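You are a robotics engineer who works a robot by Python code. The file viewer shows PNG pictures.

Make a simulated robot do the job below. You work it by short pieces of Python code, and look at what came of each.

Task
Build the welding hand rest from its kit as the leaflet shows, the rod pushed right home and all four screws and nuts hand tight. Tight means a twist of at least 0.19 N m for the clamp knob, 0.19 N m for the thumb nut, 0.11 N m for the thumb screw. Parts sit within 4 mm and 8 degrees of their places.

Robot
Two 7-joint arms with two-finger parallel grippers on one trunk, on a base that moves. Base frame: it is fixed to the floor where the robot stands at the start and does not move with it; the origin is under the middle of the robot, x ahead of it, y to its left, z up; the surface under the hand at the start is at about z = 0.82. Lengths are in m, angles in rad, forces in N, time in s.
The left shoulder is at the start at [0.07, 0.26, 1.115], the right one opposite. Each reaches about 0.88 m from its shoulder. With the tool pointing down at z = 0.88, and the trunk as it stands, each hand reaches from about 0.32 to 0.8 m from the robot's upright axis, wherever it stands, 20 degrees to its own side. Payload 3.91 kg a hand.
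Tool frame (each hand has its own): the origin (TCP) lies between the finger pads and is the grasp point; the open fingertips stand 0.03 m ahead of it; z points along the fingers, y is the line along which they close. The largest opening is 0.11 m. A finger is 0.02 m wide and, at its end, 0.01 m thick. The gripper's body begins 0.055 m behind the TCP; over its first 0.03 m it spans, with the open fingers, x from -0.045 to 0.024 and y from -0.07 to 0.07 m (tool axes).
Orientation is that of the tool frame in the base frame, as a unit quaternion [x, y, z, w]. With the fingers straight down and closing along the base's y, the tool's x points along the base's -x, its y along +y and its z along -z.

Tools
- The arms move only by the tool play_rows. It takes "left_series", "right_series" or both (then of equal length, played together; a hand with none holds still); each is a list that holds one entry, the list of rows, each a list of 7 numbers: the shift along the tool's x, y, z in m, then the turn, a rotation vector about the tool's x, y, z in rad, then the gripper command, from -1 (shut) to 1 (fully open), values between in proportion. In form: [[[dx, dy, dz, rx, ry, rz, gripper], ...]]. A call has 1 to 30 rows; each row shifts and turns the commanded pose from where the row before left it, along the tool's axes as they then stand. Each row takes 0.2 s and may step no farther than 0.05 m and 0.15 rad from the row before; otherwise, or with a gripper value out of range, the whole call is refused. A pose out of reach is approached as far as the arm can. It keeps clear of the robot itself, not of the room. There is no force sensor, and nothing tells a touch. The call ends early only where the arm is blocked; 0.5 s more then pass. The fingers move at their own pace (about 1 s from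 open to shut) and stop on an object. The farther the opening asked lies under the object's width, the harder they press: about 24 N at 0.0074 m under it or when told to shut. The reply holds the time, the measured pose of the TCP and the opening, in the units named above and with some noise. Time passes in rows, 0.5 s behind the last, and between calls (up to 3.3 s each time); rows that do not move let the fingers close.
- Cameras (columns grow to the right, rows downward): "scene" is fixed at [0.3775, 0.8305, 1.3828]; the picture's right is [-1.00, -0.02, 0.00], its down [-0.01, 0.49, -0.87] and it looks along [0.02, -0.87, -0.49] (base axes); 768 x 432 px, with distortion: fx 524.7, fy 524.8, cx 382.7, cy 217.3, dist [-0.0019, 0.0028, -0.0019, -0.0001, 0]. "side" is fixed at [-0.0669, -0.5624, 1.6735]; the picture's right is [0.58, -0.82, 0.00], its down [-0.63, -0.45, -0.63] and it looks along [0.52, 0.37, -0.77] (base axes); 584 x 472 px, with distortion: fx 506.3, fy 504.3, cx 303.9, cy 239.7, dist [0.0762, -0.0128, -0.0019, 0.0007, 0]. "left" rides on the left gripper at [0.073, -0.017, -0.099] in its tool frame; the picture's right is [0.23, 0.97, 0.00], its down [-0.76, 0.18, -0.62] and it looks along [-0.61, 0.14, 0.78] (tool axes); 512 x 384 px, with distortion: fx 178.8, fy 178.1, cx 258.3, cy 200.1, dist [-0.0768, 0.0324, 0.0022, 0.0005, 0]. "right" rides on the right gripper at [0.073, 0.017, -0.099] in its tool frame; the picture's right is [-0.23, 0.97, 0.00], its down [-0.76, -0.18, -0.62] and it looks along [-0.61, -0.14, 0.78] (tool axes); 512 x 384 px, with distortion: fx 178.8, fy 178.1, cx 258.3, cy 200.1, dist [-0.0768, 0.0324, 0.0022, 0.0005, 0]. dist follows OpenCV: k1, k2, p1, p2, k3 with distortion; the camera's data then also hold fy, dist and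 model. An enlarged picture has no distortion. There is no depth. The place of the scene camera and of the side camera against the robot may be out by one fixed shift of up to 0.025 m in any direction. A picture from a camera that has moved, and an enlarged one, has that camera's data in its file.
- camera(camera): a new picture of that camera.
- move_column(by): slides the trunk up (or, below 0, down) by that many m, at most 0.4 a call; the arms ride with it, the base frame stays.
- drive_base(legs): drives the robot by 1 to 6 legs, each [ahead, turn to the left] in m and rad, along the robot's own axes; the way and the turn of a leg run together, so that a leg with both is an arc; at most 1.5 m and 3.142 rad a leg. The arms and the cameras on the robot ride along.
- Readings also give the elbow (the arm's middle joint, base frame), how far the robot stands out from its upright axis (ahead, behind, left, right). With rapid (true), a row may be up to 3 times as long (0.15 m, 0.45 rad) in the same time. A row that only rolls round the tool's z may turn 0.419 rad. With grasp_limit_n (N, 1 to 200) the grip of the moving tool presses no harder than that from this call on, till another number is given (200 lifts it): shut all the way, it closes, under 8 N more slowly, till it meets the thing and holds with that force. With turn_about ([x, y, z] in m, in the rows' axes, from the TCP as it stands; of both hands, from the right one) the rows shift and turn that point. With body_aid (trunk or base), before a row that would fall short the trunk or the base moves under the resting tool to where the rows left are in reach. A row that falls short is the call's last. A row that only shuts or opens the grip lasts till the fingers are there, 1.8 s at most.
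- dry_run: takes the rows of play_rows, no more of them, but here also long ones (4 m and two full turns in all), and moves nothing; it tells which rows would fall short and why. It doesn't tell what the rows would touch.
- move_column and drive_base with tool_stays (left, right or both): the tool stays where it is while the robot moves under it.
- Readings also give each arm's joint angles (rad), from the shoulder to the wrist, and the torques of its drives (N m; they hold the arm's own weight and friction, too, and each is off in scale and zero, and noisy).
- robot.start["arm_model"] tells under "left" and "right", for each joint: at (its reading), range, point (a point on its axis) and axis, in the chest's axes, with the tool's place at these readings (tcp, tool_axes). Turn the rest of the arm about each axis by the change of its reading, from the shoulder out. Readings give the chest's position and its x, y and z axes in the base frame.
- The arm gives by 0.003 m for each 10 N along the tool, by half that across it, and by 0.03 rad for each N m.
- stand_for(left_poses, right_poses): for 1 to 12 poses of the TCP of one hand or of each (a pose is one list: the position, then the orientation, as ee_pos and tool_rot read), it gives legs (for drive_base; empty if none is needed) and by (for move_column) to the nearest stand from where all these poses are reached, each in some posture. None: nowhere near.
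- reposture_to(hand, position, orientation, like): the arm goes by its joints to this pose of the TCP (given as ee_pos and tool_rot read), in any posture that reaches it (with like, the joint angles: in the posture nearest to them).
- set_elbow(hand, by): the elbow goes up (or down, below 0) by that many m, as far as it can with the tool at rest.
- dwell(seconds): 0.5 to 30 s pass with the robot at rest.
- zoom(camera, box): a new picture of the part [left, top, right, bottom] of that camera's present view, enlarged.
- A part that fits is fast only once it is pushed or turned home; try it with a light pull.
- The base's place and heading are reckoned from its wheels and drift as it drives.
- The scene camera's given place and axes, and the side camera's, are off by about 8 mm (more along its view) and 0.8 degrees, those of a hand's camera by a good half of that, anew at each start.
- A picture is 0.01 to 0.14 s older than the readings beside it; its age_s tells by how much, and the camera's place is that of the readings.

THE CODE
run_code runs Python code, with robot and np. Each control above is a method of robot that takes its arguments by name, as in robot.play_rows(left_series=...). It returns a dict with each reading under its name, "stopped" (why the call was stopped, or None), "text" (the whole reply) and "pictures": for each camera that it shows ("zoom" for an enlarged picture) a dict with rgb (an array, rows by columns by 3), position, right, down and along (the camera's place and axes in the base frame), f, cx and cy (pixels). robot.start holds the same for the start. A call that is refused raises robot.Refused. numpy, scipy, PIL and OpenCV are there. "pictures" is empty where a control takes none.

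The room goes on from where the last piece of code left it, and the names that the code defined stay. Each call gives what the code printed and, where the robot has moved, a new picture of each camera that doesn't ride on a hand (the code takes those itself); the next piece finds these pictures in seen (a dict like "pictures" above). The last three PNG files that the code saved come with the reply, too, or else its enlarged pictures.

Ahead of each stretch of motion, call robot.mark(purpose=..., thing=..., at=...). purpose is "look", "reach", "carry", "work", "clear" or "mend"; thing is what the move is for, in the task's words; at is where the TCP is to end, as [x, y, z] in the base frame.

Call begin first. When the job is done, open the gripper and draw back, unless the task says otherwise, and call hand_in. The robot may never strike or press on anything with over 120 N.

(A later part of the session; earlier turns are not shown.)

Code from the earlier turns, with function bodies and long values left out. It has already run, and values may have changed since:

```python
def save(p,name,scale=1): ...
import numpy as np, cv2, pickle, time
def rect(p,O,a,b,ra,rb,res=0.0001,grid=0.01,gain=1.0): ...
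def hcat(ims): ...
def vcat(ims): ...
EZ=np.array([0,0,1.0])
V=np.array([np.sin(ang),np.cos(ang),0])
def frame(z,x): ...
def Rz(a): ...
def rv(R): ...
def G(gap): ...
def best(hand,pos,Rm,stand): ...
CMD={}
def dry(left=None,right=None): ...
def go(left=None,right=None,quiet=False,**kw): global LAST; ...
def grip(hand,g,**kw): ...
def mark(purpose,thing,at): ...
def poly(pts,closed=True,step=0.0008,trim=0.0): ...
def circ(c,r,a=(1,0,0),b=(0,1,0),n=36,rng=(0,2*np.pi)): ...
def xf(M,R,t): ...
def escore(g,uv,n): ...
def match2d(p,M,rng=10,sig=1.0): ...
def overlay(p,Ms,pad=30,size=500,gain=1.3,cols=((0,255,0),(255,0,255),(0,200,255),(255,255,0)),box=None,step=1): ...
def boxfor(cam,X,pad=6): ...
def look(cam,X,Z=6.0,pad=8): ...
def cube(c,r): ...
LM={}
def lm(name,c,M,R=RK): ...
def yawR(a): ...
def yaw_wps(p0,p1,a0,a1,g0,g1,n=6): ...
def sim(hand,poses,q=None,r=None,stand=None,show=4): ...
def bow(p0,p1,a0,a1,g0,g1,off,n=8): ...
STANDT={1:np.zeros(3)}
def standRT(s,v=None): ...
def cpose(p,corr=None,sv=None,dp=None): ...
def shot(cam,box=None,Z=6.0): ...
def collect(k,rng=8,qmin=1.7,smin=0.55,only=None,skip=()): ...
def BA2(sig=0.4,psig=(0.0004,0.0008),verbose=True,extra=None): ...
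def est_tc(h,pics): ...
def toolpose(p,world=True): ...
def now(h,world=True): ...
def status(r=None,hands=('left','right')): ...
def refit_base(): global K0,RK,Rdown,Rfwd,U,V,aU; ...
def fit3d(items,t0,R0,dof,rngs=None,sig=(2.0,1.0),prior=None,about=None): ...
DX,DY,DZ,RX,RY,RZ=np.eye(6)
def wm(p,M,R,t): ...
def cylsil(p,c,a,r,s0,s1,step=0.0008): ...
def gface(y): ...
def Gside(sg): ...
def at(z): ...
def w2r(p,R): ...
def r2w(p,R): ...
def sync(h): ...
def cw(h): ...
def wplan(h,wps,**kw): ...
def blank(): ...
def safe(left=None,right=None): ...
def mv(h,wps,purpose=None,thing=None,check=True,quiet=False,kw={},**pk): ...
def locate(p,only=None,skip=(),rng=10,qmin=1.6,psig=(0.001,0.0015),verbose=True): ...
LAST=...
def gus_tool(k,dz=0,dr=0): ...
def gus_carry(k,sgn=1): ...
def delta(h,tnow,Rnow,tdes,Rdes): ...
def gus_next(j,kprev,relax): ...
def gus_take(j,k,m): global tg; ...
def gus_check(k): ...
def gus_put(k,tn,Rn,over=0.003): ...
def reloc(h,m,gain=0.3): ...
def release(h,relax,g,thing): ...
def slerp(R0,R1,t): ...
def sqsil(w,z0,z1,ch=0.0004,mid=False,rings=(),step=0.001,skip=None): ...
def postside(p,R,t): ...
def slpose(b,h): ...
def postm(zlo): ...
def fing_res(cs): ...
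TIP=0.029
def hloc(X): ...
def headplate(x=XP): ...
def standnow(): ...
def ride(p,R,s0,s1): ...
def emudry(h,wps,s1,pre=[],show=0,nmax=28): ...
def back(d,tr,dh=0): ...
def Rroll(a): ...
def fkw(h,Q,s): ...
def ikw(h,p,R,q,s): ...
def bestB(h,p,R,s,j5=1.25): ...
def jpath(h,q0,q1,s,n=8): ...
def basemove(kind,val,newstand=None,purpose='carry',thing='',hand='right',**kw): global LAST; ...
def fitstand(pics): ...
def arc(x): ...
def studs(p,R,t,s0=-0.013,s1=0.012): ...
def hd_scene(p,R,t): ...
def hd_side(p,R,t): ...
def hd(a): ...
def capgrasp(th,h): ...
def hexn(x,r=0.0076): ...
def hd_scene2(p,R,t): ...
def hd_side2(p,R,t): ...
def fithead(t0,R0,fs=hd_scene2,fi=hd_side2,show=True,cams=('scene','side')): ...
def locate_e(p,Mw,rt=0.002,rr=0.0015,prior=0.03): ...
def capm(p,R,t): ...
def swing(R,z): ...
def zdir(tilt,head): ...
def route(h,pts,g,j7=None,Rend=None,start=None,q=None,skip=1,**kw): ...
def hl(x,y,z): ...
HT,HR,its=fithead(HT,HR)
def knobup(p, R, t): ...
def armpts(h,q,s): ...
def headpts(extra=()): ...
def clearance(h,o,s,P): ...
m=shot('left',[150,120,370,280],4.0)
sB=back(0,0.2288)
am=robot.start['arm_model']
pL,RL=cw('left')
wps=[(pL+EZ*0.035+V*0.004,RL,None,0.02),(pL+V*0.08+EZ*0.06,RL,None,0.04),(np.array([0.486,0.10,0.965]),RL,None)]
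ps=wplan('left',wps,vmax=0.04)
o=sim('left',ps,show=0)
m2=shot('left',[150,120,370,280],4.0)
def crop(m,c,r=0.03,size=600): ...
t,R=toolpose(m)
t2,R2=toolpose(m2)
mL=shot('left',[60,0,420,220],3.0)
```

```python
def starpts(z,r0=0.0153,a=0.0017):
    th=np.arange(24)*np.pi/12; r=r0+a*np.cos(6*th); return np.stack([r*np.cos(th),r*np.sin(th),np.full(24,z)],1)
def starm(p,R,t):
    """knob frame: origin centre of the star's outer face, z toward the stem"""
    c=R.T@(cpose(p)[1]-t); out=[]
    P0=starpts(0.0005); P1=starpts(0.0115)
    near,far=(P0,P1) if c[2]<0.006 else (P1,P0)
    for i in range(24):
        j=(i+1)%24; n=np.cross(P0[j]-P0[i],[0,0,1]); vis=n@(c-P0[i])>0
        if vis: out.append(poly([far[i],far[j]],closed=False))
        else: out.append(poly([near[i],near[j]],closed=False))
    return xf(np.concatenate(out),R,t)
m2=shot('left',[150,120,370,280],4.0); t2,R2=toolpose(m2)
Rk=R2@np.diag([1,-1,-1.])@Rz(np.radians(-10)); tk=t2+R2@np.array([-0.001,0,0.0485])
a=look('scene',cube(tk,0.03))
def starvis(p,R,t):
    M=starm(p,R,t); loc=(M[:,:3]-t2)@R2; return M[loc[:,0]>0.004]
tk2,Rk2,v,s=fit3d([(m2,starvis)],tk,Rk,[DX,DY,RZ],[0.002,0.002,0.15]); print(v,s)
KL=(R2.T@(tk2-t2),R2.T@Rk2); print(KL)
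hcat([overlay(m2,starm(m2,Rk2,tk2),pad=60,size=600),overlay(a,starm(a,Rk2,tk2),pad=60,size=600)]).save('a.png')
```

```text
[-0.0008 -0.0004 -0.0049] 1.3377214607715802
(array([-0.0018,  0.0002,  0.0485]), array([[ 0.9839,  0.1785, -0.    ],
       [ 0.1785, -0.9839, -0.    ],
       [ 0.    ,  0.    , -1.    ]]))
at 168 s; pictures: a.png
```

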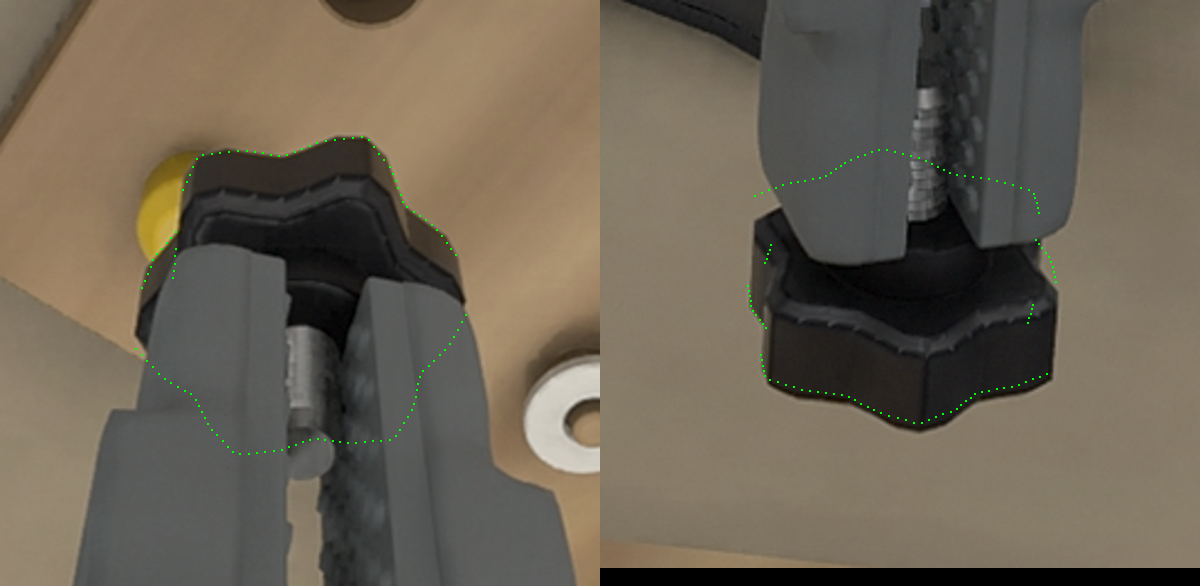

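```python
pL,RL=cw('left'); pR,RR=cw('right')
H=np.array([0.25,0.025,0.995]); zl=zdir(85,-120)
def hand_R(tk,Rk,sg,ov=0.0185,ang=30):
    z=Rk[:,2]; y=sg*(Rk@Rz(np.radians(ang))[:,0]); return tk+z*(ov-TIP),np.stack([np.cross(y,z),y,z],1)
for phi in (-60,-30,0,30,60,90):
    RLh=swing(RL,zl)@Rz(np.radians(phi)); pLh=H-RLh@KL[0]; Rk=RLh@KL[1]
    psl=wplan('left',[(pLh,RLh,None)]); ol=sim('left',psl,show=0)
    print('phi',phi,len(psl),'xL',np.round(RLh[:,0],2),'qL',np.round(ol[-1][:7],2),dry(left=psl)[:40],clearance('left',ol,standnow(),headpts()).min())
    for sg in(1,-1):
        p,R=hand_R(H,Rk,sg); b=best('right',*w2r(p,R),standnow()); print('    sg',sg,'xR',np.round(R[:,0],2),np.round(b[1],2))
hv=hl(-0.078,0,0.0178); b=best('right',*w2r(hv,frame(HR[:,0],EZ)),standnow()); print('hover, camera up',np.round(b[1],2))
```

```text
phi -60 17 xL [-0.85  0.47  0.22] qL [ 1.12  0.37 -1.52  0.57 -1.34  1.35  1.61] every row is in reach 108.0
    sg 1 xR [-0.43  0.33 -0.84] [ 0.83  0.24 -1.54  1.22  0.19  0.5   1.5 ]
    sg -1 xR [ 0.43 -0.33  0.84] [ 0.82  0.24 -1.52  1.22  0.17  0.5  -1.66]
phi -30 15 xL [-0.82  0.5  -0.29] qL [ 1.07  0.5  -1.44  0.83 -1.    1.24  1.45] every row is in reach 105.0
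    sg 1 xR [ 0.   0.1 -1. ] [ 0.84  0.24 -1.56  1.21  0.22  0.5   1.  ]
    sg -1 xR [-0.  -0.1  1. ] [ 0.83  0.24 -1.53  1.22  0.18  0.5  -2.17]
phi 0 15 xL [-0.56  0.4  -0.73] qL [ 1.07  0.55 -1.51  0.94 -0.74  1.24  1.15] every row is in reach 109.0
    sg 1 xR [ 0.44 -0.16 -0.89] [ 0.82  0.24 -1.5   1.22  0.14  0.5   0.42]
    sg -1 xR [-0.44  0.16  0.89] [ 0.83  0.24 -1.52  1.22  0.17  0.5  -2.7 ]
phi 30 15 xL [-0.15  0.19 -0.97] qL [ 1.08  0.57 -1.59  0.99 -0.52  1.24  0.8 ] every row is in reach 92.0
    sg 1 xR [ 0.75 -0.38 -0.54] [ 0.83  0.24 -1.54  1.21  0.19  0.5  -0.07]
    sg -1 xR [-0.75  0.38  0.54] [ 0.82  0.24 -1.52  1.22  0.17  0.5   3.05]
phi 60 17 xL [ 0.29 -0.07 -0.95] qL [ 1.09  0.59 -1.66  1.02 -0.32  1.25  0.43] every row is in reach 86.0
    sg 1 xR [ 0.87 -0.5  -0.05] [ 0.83  0.24 -1.54  1.21  0.2   0.5  -0.59]
    sg -1 xR [-0.87  0.5   0.05] [ 0.83  0.24 -1.53  1.22  0.19  0.5   2.54]
phi 90 19 xL [ 0.66 -0.31 -0.68] qL [ 1.1   0.59 -1.74  1.03 -0.13  1.25  0.05] every row is in reach 93.0
    sg 1 xR [ 0.75 -0.48  0.46] [ 0.83  0.24 -1.54  1.22  0.19  0.5  -1.12]
    sg -1 xR [-0.75  0.48 -0.46] [ 0.82  0.24 -1.52  1.22  0.17  0.5   2.01]
hover, camera up [ 0.46  0.12 -1.15  1.62  0.94 -0.46 -2.97]
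at 168 s; pictures: scene, side
```

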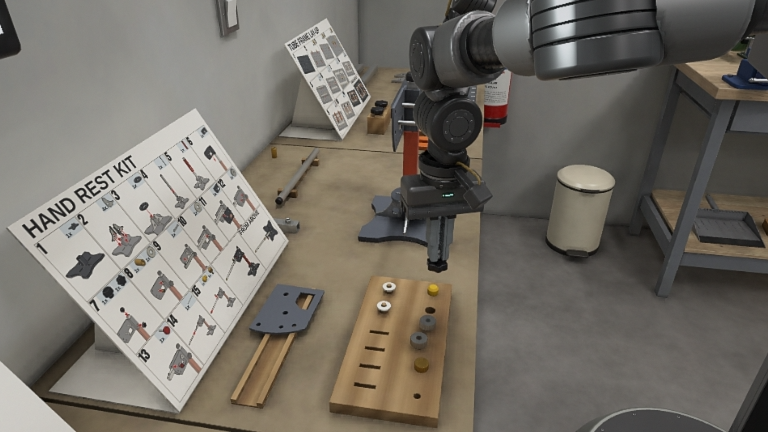

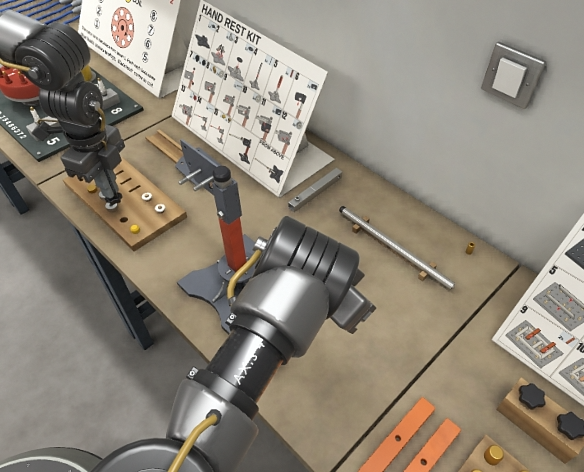

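```python
RLh=swing(RL,zl)@Rz(np.radians(-15)); pLh=H-RLh@KL[0]; Rk=RLh@KL[1]
pRh,RRh=hand_R(H,Rk,-1)
pre=pRh-RRh[:,2]*0.032
out=route('right',[(np.array([0.21,-0.24,1.03]),zdir(65,20),0.08),(pre-RRh[:,2]*0.05,RRh[:,2],0.04),(pre,RRh[:,2],0)],G(0.046),j7=-2.4,Rend=RRh)
print(type(out),len(out))
psr=out if isinstance(out,list) and len(out[0])==3 and len(out)>5 else out[0]
o=sim('right',psr,show=4); print(len(psr),clearance('right',o,standnow(),headpts()))
print(np.round(rv(r2w(*psr[-1][:2])[1].T@RRh),3))
psl=wplan('left',[(pLh,RLh,None)],n=22)
try: safe(left=psl,right=psr); print('ok')
except Exception as e: print(e)
print(dry(left=[psl[10],psl[-1],psl[-1],psl[-1]],right=[psr[len(psr)//3],psr[2*len(psr)//3],psr[-1],w2r(pRh,RRh)+(G(0.046),)]))
```

```text
<class 'list'> 27
[[ 1.    0.7  -1.04  1.67 -0.83 -0.58  1.85  0.   -0.14 -0.47  1.19]
 [ 0.72  0.72 -1.    1.85 -0.45 -0.42  1.83  0.   -0.2  -0.46  1.13]
 [ 0.74  0.64 -0.95  1.75 -0.63 -0.2   2.31  0.   -0.17 -0.44  1.12]
 [ 0.69  0.54 -0.88  1.6  -0.71  0.05  2.67  0.   -0.16 -0.42  1.1 ]
 [ 0.61  0.42 -0.8   1.45 -0.73  0.27  2.97  0.   -0.16 -0.37  1.07]
 [ 0.43  0.1  -0.31  1.21 -1.11  0.25  3.    0.   -0.16 -0.26  1.01]
 [ 0.46 -0.   -0.32  1.11 -1.08  0.22  2.98  0.   -0.13 -0.23  1.02]]
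27 [168. 160. 153. 151. 155. 162. 165. 161. 155. 149. 143. 137. 132. 126. 120. 115. 109. 105. 100.  96.  92.  89.  87.  85.  75.  69.  66.]
[0. 0. 0.]
ok
every row is in reach
at 168 s; pictures: scene, side
```

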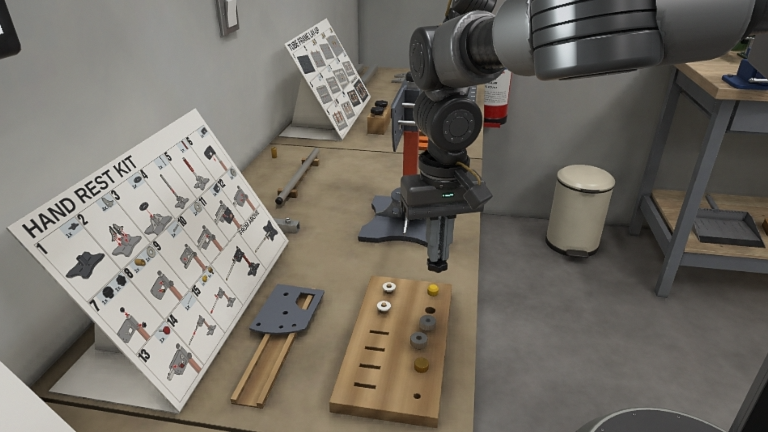

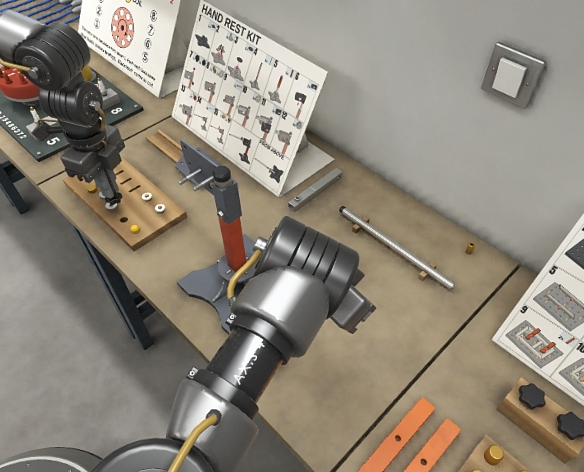

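```python
open('lib11.py','w').write('''
def route2(h,pts,g,Rend=None,k=0,j7=None,start=None,q=None,wts=None,stand=None,**kw):
    """pts: (p,z,blend) in the world; the roll is spread over the way (wts: share of each leg); ends at Rend (+k turns) or at joint-7 value j7"""
    p0,R0=cw(h) if start is None else start[:2]; g0=CMD[h][2] if start is None else start[2]
    P=[np.asarray(p0)]+[np.asarray(x[0],float) for x in pts]; Rs=[R0]
    for x in pts: Rs.append(swing(Rs[-1],x[1]))
    L=np.array([max(np.linalg.norm(P[i+1]-P[i]),np.linalg.norm(rv(Rs[i].T@Rs[i+1]))/3) for i in range(len(pts))]) if wts is None else np.asarray(wts,float)
    C=np.concatenate([[0],np.cumsum(L)])/L.sum()
    def build(psi):
        w=[]
        for i in range(len(pts)):
            n=max(1,int(np.ceil(abs(psi)*(C[i+1]-C[i])/1.3)))
            for j in range(1,n+1):
                t=j/n; c=C[i]+t*(C[i+1]-C[i])
                w.append((P[i]+t*(P[i+1]-P[i]),slerp(Rs[i],Rs[i+1],t)@Rz(psi*c),g0+(g-g0)*min(1,c*1.3),pts[i][2] if j==n else 0.05))
        return wplan(h,w,start=None if start is None else w2r(p0,R0)+(g0,),**kw)
    if Rend is not None:
        d=Rs[-1].T@Rend; return build(np.arctan2(d[1,0],d[0,0])+2*np.pi*k)
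    psi=0.
    if j7 is not None:
        sg=1 if h=='right' else -1
        b=best(h,*w2r(P[-1],Rs[-1]),standnow() if stand is None else stand); q0=(LAST[h+'_joint angles'] if q is None else q)
        o=sim(h,build(0.),q=q,stand=stand,show=0); psi=sg*(j7-o[-1][6])
        for it in range(2):
            o=sim(h,build(psi),q=q,stand=stand,show=0); psi+=sg*(j7-o[-1][6])
    return build(psi)
''')
exec(open('lib11.py').read())
psr=route2('right',[(np.array([0.21,-0.24,1.03]),zdir(65,20),0.08),(pre-RRh[:,2]*0.05,RRh[:,2],0.04),(pre,RRh[:,2],0)],G(0.046),Rend=RRh,k=-1,wts=[1,0.9,0.1],wmax=0.145)
o=sim('right',psr,show=4); print(len(psr),clearance('right',o,standnow(),headpts()))
print(np.round(rv(r2w(*psr[-1][:2])[1].T@RRh),3))
psl=wplan('left',[(pLh,RLh,None)],n=24)
try: safe(left=psl,right=psr); print('ok')
except Exception as e: print(e)
blank()
```

```text
[[ 1.23  0.61 -1.2   1.43 -1.04 -0.59  1.59  0.   -0.09 -0.46  1.24]
 [ 1.16  0.73 -1.3   1.66 -0.75 -0.54  1.06  0.   -0.13 -0.48  1.23]
 [ 1.08  0.79 -1.42  1.83 -0.35 -0.58  0.39  0.   -0.16 -0.49  1.21]
 [ 0.99  0.81 -1.53  1.88  0.   -0.46 -0.32  0.   -0.18 -0.49  1.19]
 [ 0.95  0.74 -1.62  1.8   0.22 -0.2  -0.92  0.   -0.17 -0.47  1.17]
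 [ 0.95  0.63 -1.72  1.65  0.33  0.08 -1.41  0.   -0.14 -0.45  1.15]
 [ 0.93  0.48 -1.81  1.44  0.49  0.38 -1.87  0.   -0.11 -0.4   1.13]
 [ 0.96  0.3  -1.88  1.26  0.55  0.46 -2.17  0.   -0.07 -0.35  1.12]
 [ 0.96  0.29 -1.89  1.24  0.56  0.45 -2.19  0.   -0.06 -0.35  1.12]]
33 [170. 167. 163. 163. 164. 168. 173. 172. 169. 168. 168. 169. 172. 170. 167. 165. 163. 161. 160. 160. 160. 157. 147. 137. 126. 116. 106.  97.  89.  80.  73.  68.  66.]
[ 0.  0. -0.]
ok
at 168 s; pictures: scene, side, z.png
```

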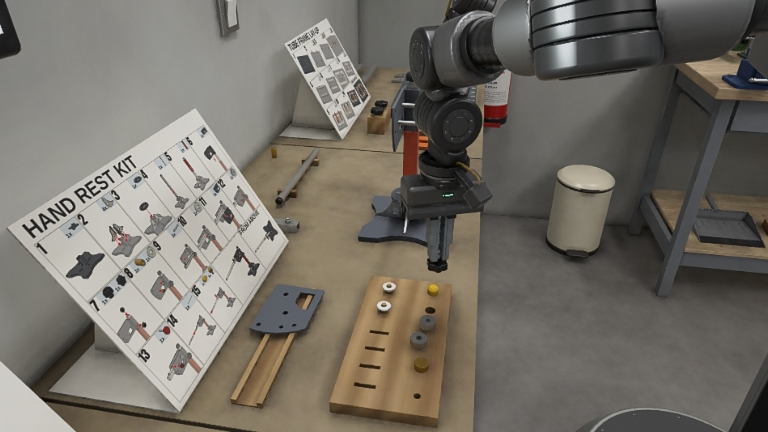

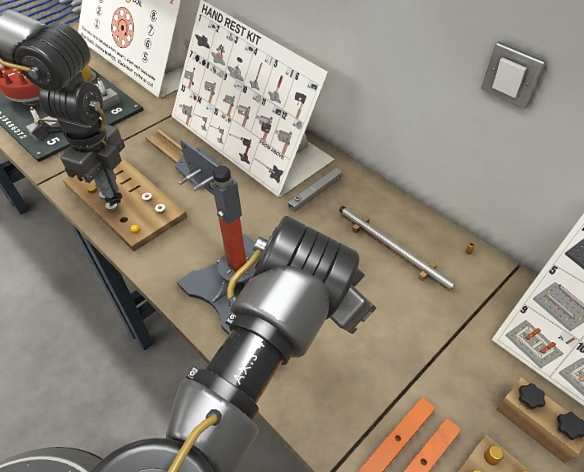

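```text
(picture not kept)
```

```python
RLh=swing(RL,zl)@Rz(np.radians(-25)); pLh=H-RLh@KL[0]; Rk=RLh@KL[1]
pRh,RRh=hand_R(H,Rk,-1); pre=pRh-RRh[:,2]*0.032
psr=route2('right',[(np.array([0.21,-0.24,1.03]),zdir(65,20),0.08),(pre-RRh[:,2]*0.05,RRh[:,2],0.04),(pre,RRh[:,2],0)],G(0.048),Rend=RRh,k=-1,wts=[1,0.9,0.1],wmax=0.147,acc=0.03)
psl=wplan('left',[(pLh,RLh,None)],n=22); print(len(psr),len(psl))
assert len(psr)<=31
safe(left=psl,right=psr)
mark('mend','clamp knob',pre)
r=go(left=psl,right=psr)
mr=shot('right',[170,110,370,290],4.0); ml=shot('left',[150,100,370,280],4.0)
tl,Rl_=toolpose(ml); tr_,Rr_=toolpose(mr)
tk=tl+Rl_@KL[0]; Rk=Rl_@KL[1]
print('knob in right',np.round(Rr_.T@(tk-tr_),4),np.round(Rr_.T@Rk,3))
hcat([overlay(mr,starm(mr,Rk,tk),pad=120,size=750),overlay(ml,starm(ml,Rk,tk),pad=150,size=750)]).save('a.png')
```

```text
30 22
left p [0.2736 0.0672 0.9979] err mm [-1.1  1.4 -0.8] mrad [2.  1.6 5.8] read err [0.5 1.2 0.7] gap 0.0064 q [1.07, 0.5, -1.43, 0.84, -1.0, 1.23, 1.37]
right p [ 0.228  -0.0155  0.9919] err mm [-2.8 -2.   0.6] mrad [ 1.9 -5.1  1.5] read err [-2.6 -1.9  0.7] gap 0.0476 q [0.94, 0.3, -1.83, 1.26, 0.5, 0.47, -2.06]
clock 174.1 chest z 1.3447 stopped None
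knob in right [-0.002  -0.      0.0461] [[-0.495  0.869 -0.003]
 [-0.869 -0.495 -0.004]
 [-0.005  0.001  1.   ]]
at 174 s; pictures: scene, side, a.png
```

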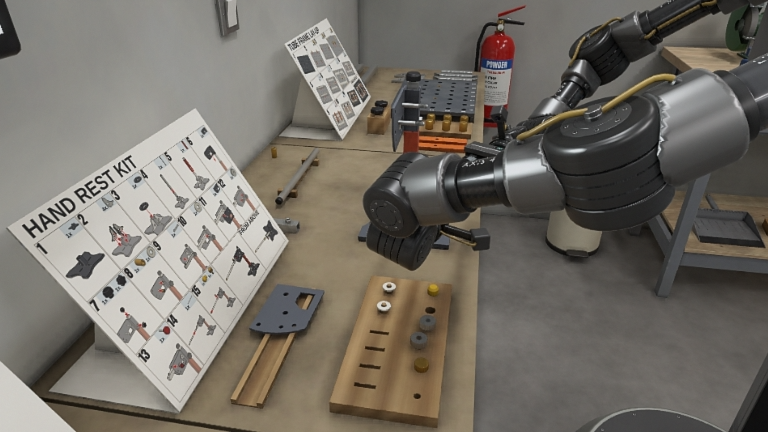

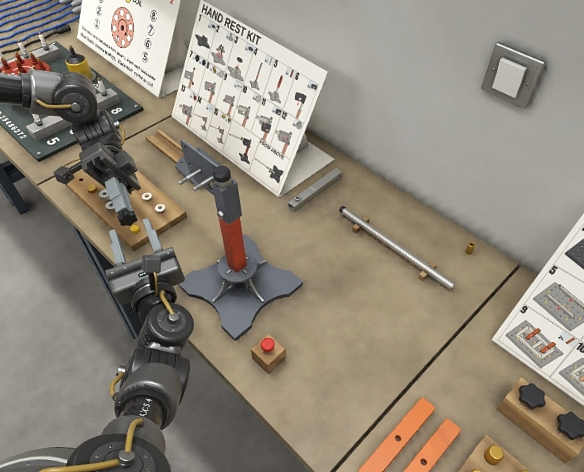

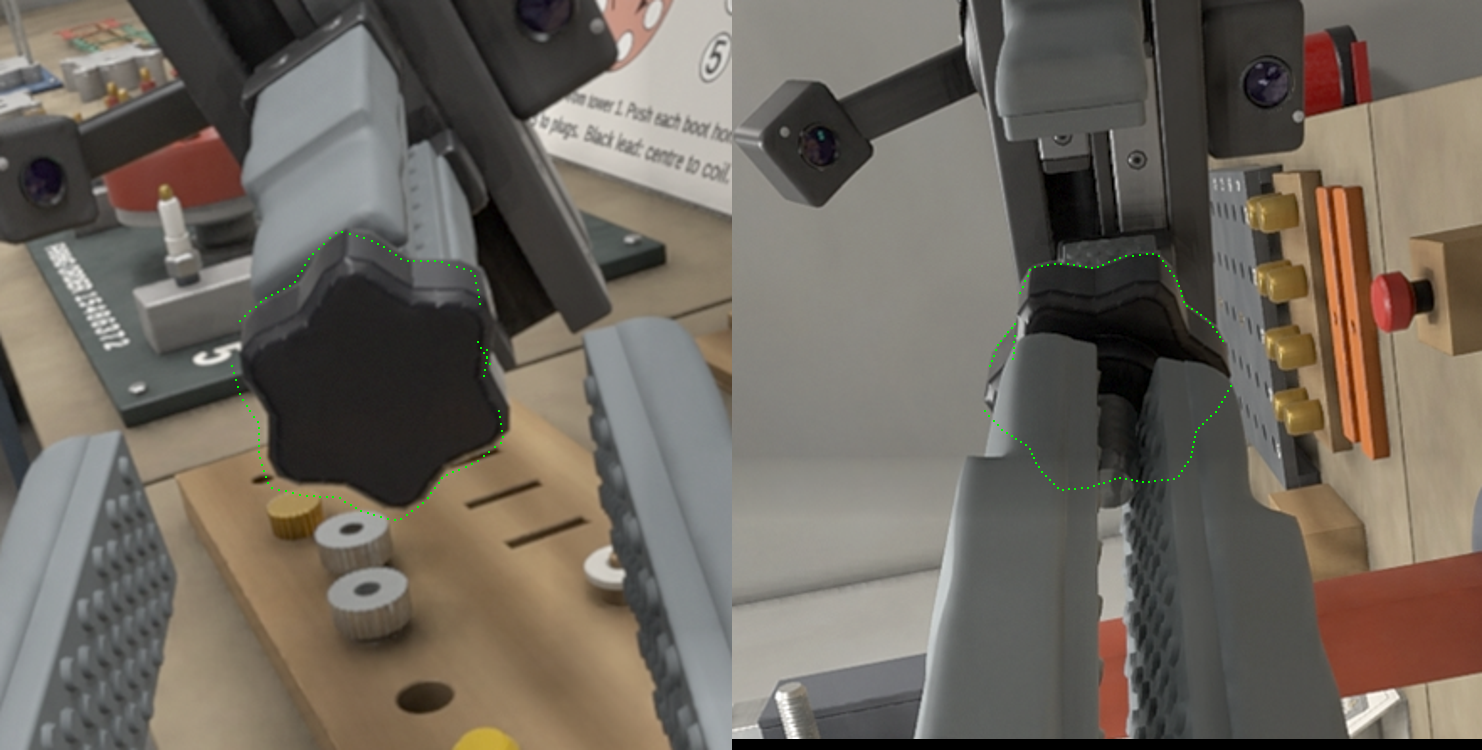

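```python
tk3,Rk3,v,s=fit3d([(mr,starm)],tk,Rk,[DX,DY,RZ],[0.003,0.003,0.1]); loc=Rr_.T@(tk3-tr_); print(v,s,loc)
pR,RR=cw('right')
d=np.array([(loc[0]-0.002)/2,loc[1],loc[2]-0.0105])
mv('right',[(pR+RR@(d*[1,1,0.4]),RR,None,0.005),(pR+RR@d,RR,G(0.042))],'mend','clamp knob',vmax=0.02,acc=0.01)
mr=shot('right',[170,110,370,290],4.0); ml=shot('left',[150,100,370,280],4.0)
tl,Rl_=toolpose(ml); tr_,Rr_=toolpose(mr)
tk=tl+Rl_@KL[0]; Rk=Rl_@KL[1]
print('knob in right',np.round(Rr_.T@(tk-tr_),4))
def fing(t,R,gap,zs=(0.005,0.029)):
    out=[]
    for s in(1,-1):
        for y in(gap/2,):
            out.append(poly([[0.0095,s*y,zs[0]],[0.0095,s*y,zs[1]],[-0.0095,s*y,zs[1]],[-0.0095,s*y,zs[0]]],closed=False))
    return xf(np.concatenate(out),R,t)
hcat([overlay(mr,[starm(mr,Rk,tk),fing(tr_,Rr_,0.042)],pad=60,size=750),overlay(ml,[starm(ml,Rk,tk),fing(tr_,Rr_,0.042)],pad=60,size=750)]).save('a.png')
```

```text
[-0.0019  0.0008 -0.0129] 1.05882166291818 [-0.0003  0.0012  0.0462]
right p [0.2463 0.0176 0.9949] err mm [-3.5  0.9  1.6] mrad [ 2.1 -3.2  3.6] read err [-3.  -2.2  2. ] gap 0.0422 q [0.94, 0.22, -1.81, 1.18, 0.48, 0.46, -2.05]
clock 175.4 chest z 1.3447 stopped None
knob in right [-0.0019  0.0009  0.0086]
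at 175 s; pictures: scene, side, a.png
```

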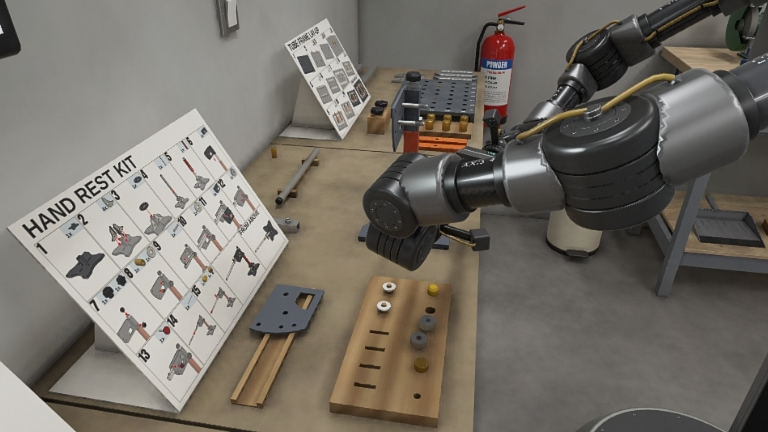

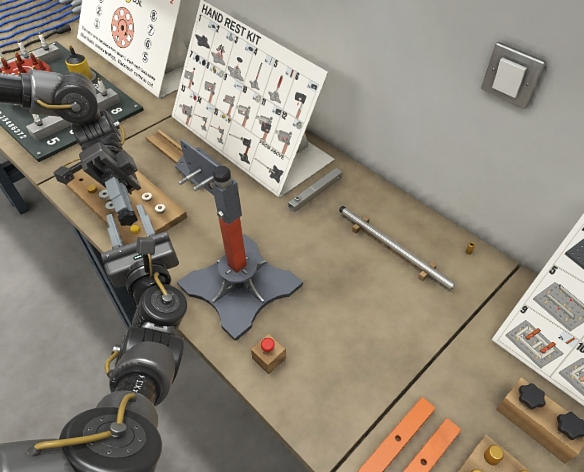

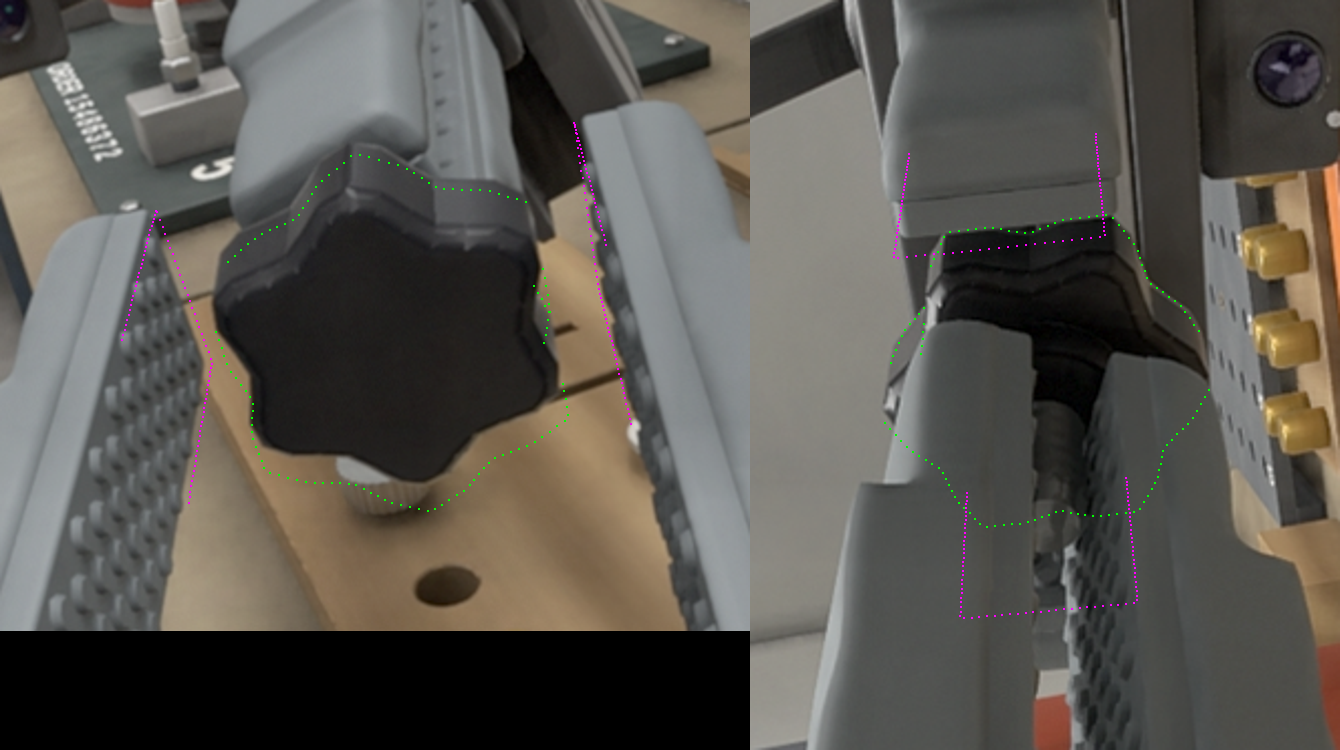

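```python
pR,RR=cw('right'); p1=w2r(pR+RR@[-0.0014,0,0.0005],RR)
go(right=[p1+(G(0.037),),p1+(G(0.037),),p1+(-1,)],grasp_limit_n=15)
mr=shot('right',[170,110,370,290],4.0); ml=shot('left',[150,100,370,280],4.0)
tl,Rl_=toolpose(ml); tr_,Rr_=toolpose(mr)
tk=tl+Rl_@KL[0]; Rk=Rl_@KL[1]
print('knob in right',np.round(Rr_.T@(tk-tr_),4),LAST['left_finger_gap'])
hcat([overlay(mr,[starm(mr,Rk,tk),fing(tr_,Rr_,0.03)],pad=60,size=750),overlay(ml,[starm(ml,Rk,tk),fing(tr_,Rr_,0.03)],pad=60,size=750)]).save('a.png')
```

```text
right p [0.2478 0.0158 0.9923] err mm [-2.3 -1.3  0.3] mrad [ 2.  -5.8  2.3] read err [-3.7  0.4  1.4] gap 0.0311 q [0.93, 0.21, -1.81, 1.17, 0.48, 0.47, -2.05]
clock 176.6 chest z 1.3447 stopped None
knob in right [ 0.0006 -0.0011  0.0097] 0.0064
at 177 s; pictures: scene, side, a.png
```

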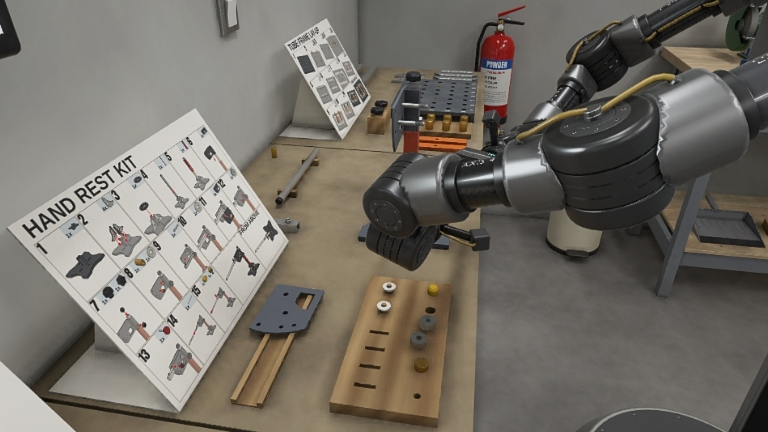

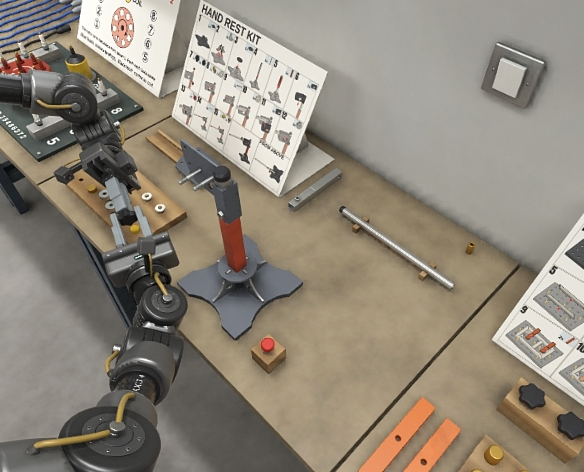

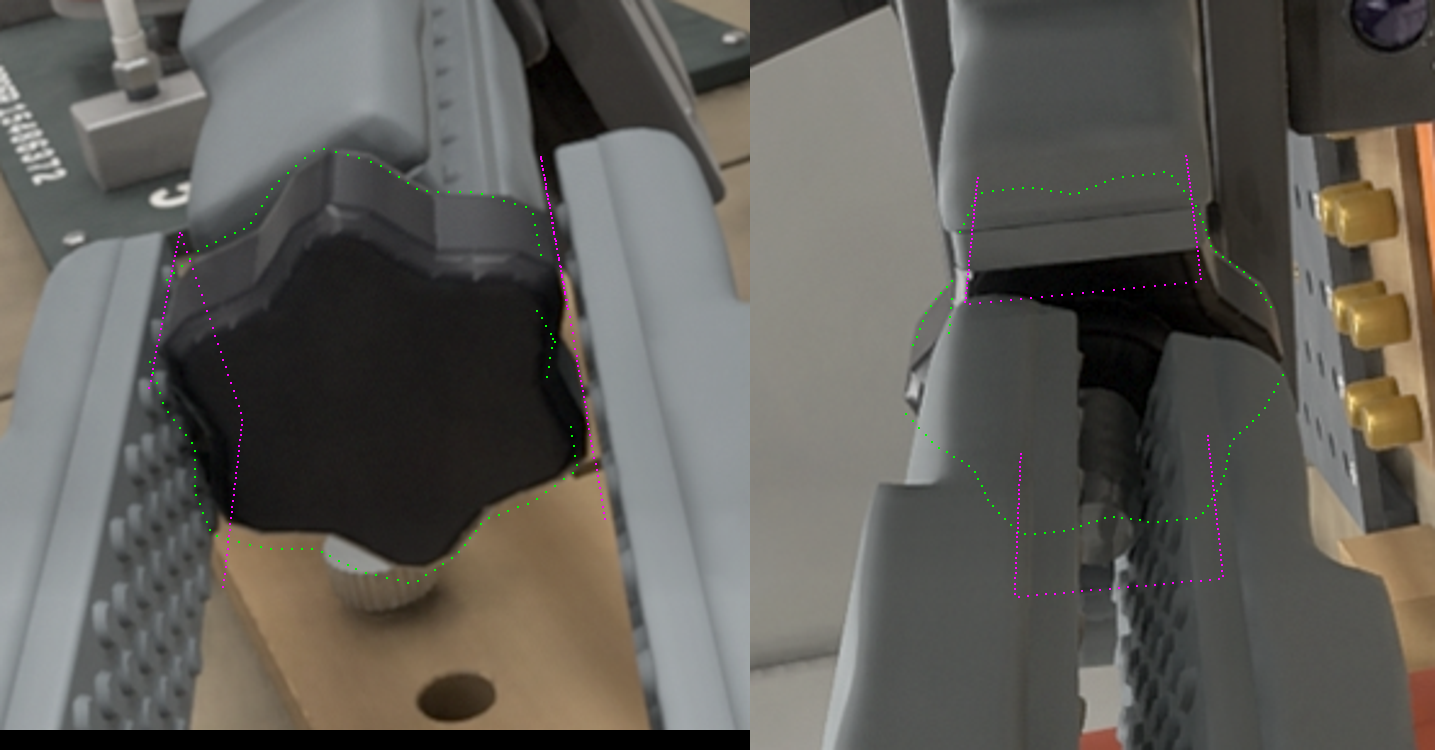

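```python
mr0=mr
grip('left',G(0.02))
mr=shot('right',[170,110,370,290],4.0); ml=shot('left',[150,100,370,280],4.0)
tr0,Rr0=toolpose(mr0); tr_,Rr_=toolpose(mr)
Rk_r=Rr0.T@Rk
t0_,R0_,v,s=fit3d([(mr0,starm)],tr0+Rr0@[0,0,0.0115],Rk,[DX,DY,RZ],[0.002,0.002,0.1]); print(np.round(Rr0.T@(t0_-tr0),4),v,s)
t1_,R1_,v,s=fit3d([(mr,starm)],tr_+Rr_@[0,0,0.0115],Rr_@Rk_r,[DX,DY,RZ],[0.002,0.002,0.1]); print(np.round(Rr_.T@(t1_-tr_),4),v,s,LAST['right_finger_gap'])
hcat([overlay(mr,[starm(mr,R1_,t1_),knobup(mr,R1_,t1_)],pad=60,size=750),overlay(ml,[starm(ml,R1_,t1_),knobup(ml,R1_,t1_)],pad=60,size=750)]).save('a.png')
```

```text
left p [0.2735 0.0674 0.998 ] err mm [-1.3  1.6 -0.7] mrad [2.6 1.4 6.2] read err [0.3 1.4 0.8] gap 0.0205 q [1.06, 0.5, -1.43, 0.84, -1.0, 1.23, 1.37]
clock 177.4 chest z 1.3447 stopped None
[ 0.0006 -0.0001  0.0115] [-0.0002  0.0006  0.0081] 1.0059252350883416
[ 0.0006 -0.0001  0.0115] [-0.0003  0.0006  0.0113] 0.9708289095925426 0.0311
at 177 s; pictures: scene, side, a.png
```

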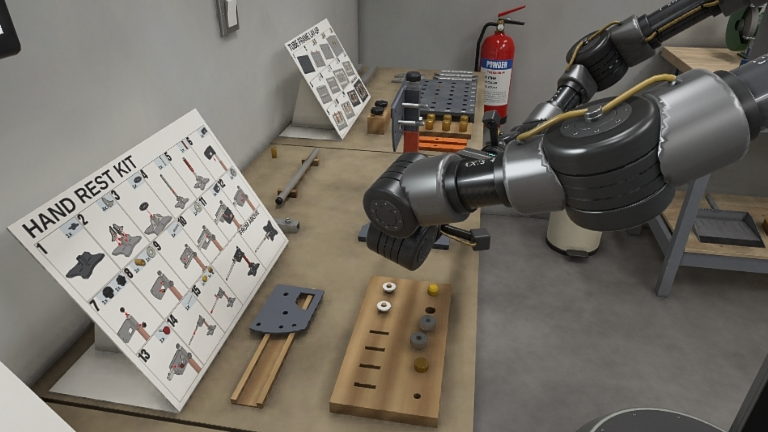

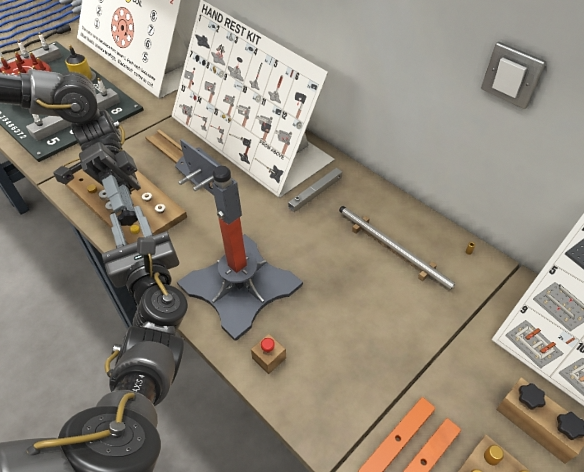

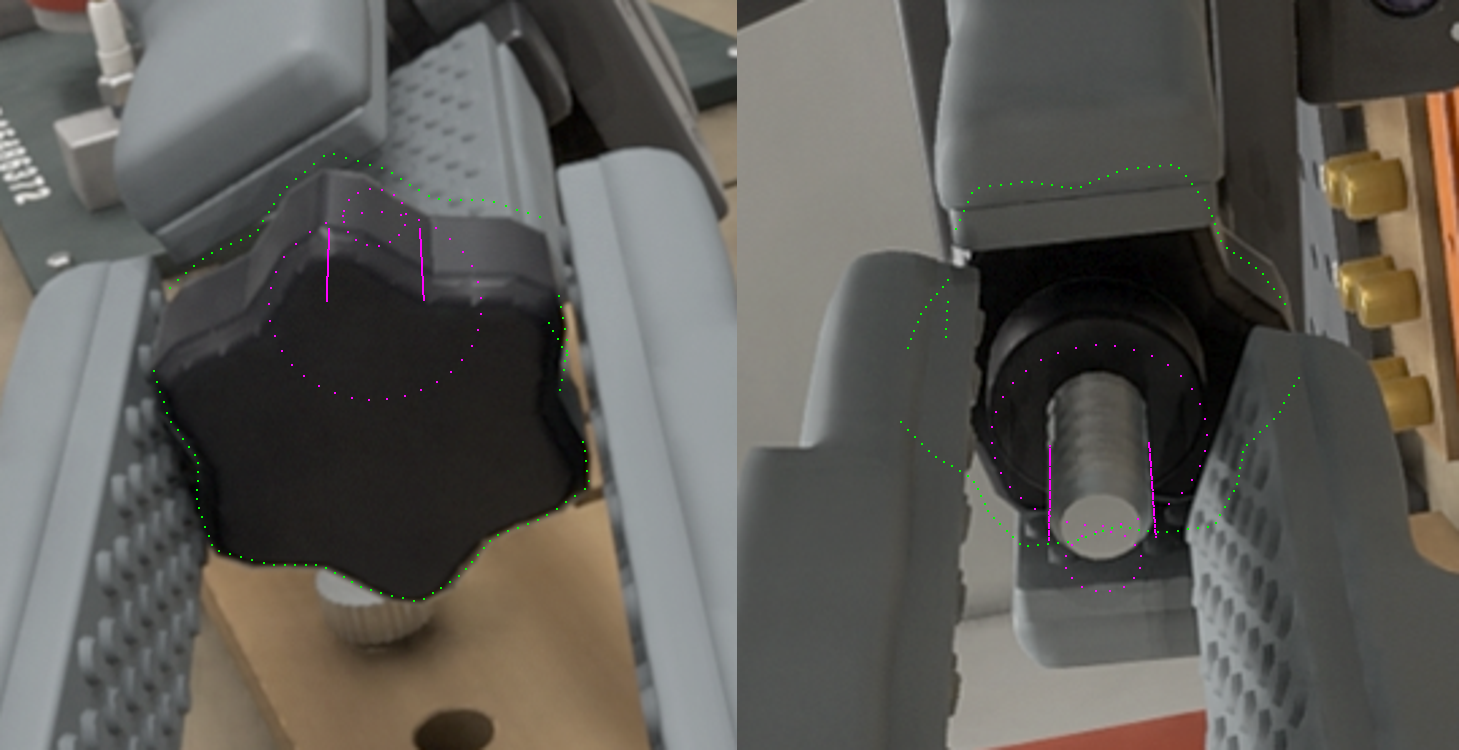

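```python
pR,RR=cw('right')
nutc=hl(-0.0188,0,0.0178); ax=HR[:,0]
hv=nutc-ax*(0.046+0.009)
psr=route2('right',[(pR-RR[:,2]*0.035,RR[:,2],0.012),(hv-ax*0.04+V*0.03,zdir(90,10),0.03),(hv-ax*0.02,ax,0.015),(hv,ax,0)],-1,j7=-2.72,wts=[0.001,1,0.4,0.001],vmax=0.035,wmax=0.12)
o=sim('right',psr,show=4); print(len(psr),clearance('right',o,standnow(),headpts()))
print(np.round([RR.T@(r2w(p,R)[0]-pR) for p,R,g in psr[:5]],4))
safe(right=psr)
mark('carry','clamp knob',psr[-1][0]); r=go(right=psr)
mr=shot('right',[170,90,370,290],4.0)
tr_,Rr_=toolpose(mr)
t1_,R1_,v,s=fit3d([(mr,starm)],tr_+Rr_@[0,0,0.0115],Rr_@Rk_r,[DX,DY,RZ],[0.002,0.002,0.1]); print(np.round(Rr_.T@(t1_-tr_),4),v,s,LAST['right_finger_gap'])
a=look('scene',cube(nutc-ax*0.015,0.03)); b=look('side',cube(nutc-ax*0.015,0.03)); ml=look('left',cube(nutc-ax*0.015,0.03))
ra=(-0.05,0.015); rb=(-0.025,0.025)
vcat([hcat([rect(a,nutc,ax,HR[:,2],ra,rb,gain=1.4),rect(b,nutc,ax,HR[:,1],ra,rb,gain=1.4)]),hcat([rect(ml,nutc,ax,HR[:,2],ra,rb,gain=1.4),overlay(mr,[starm(mr,R1_,t1_)],pad=130,size=650)])]).save('a.png')
```

```text
[[ 0.9   0.37 -1.79  1.46  0.56  0.13 -2.14  0.   -0.09 -0.37  1.11]
 [ 0.79  0.38 -1.69  1.71  0.8  -0.4  -2.4   0.   -0.12 -0.37  1.09]
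 [ 0.67  0.21 -1.56  1.64  1.22 -0.62 -2.77  0.   -0.12 -0.3   1.05]
 [ 0.7   0.18 -1.53  1.56  1.18 -0.63 -2.72  0.   -0.11 -0.29  1.06]]
14 [ 58.  66.  75.  84.  93. 103. 112. 120. 127. 131. 128. 118. 102.  96.]
[[ 0.      0.     -0.0106]
 [ 0.002   0.0014 -0.0367]
 [ 0.0101  0.0071 -0.0449]
 [ 0.0183  0.0129 -0.0529]
 [ 0.0264  0.0186 -0.0608]]
right p [ 0.2679 -0.1267  1.0441] err mm [-1.6 -1.8 -1.4] mrad [ 1.1  1.4 -1.3] read err [-1.6 -2.  -1.3] gap 0.0311 q [0.69, 0.19, -1.54, 1.57, 1.18, -0.63, -2.72]
clock 180.5 chest z 1.3463 stopped None
[ 0.0008 -0.      0.0115] [-0.0004  0.0007  0.0072] 0.889794424107031 0.0311
at 181 s; pictures: scene, side, a.png
```

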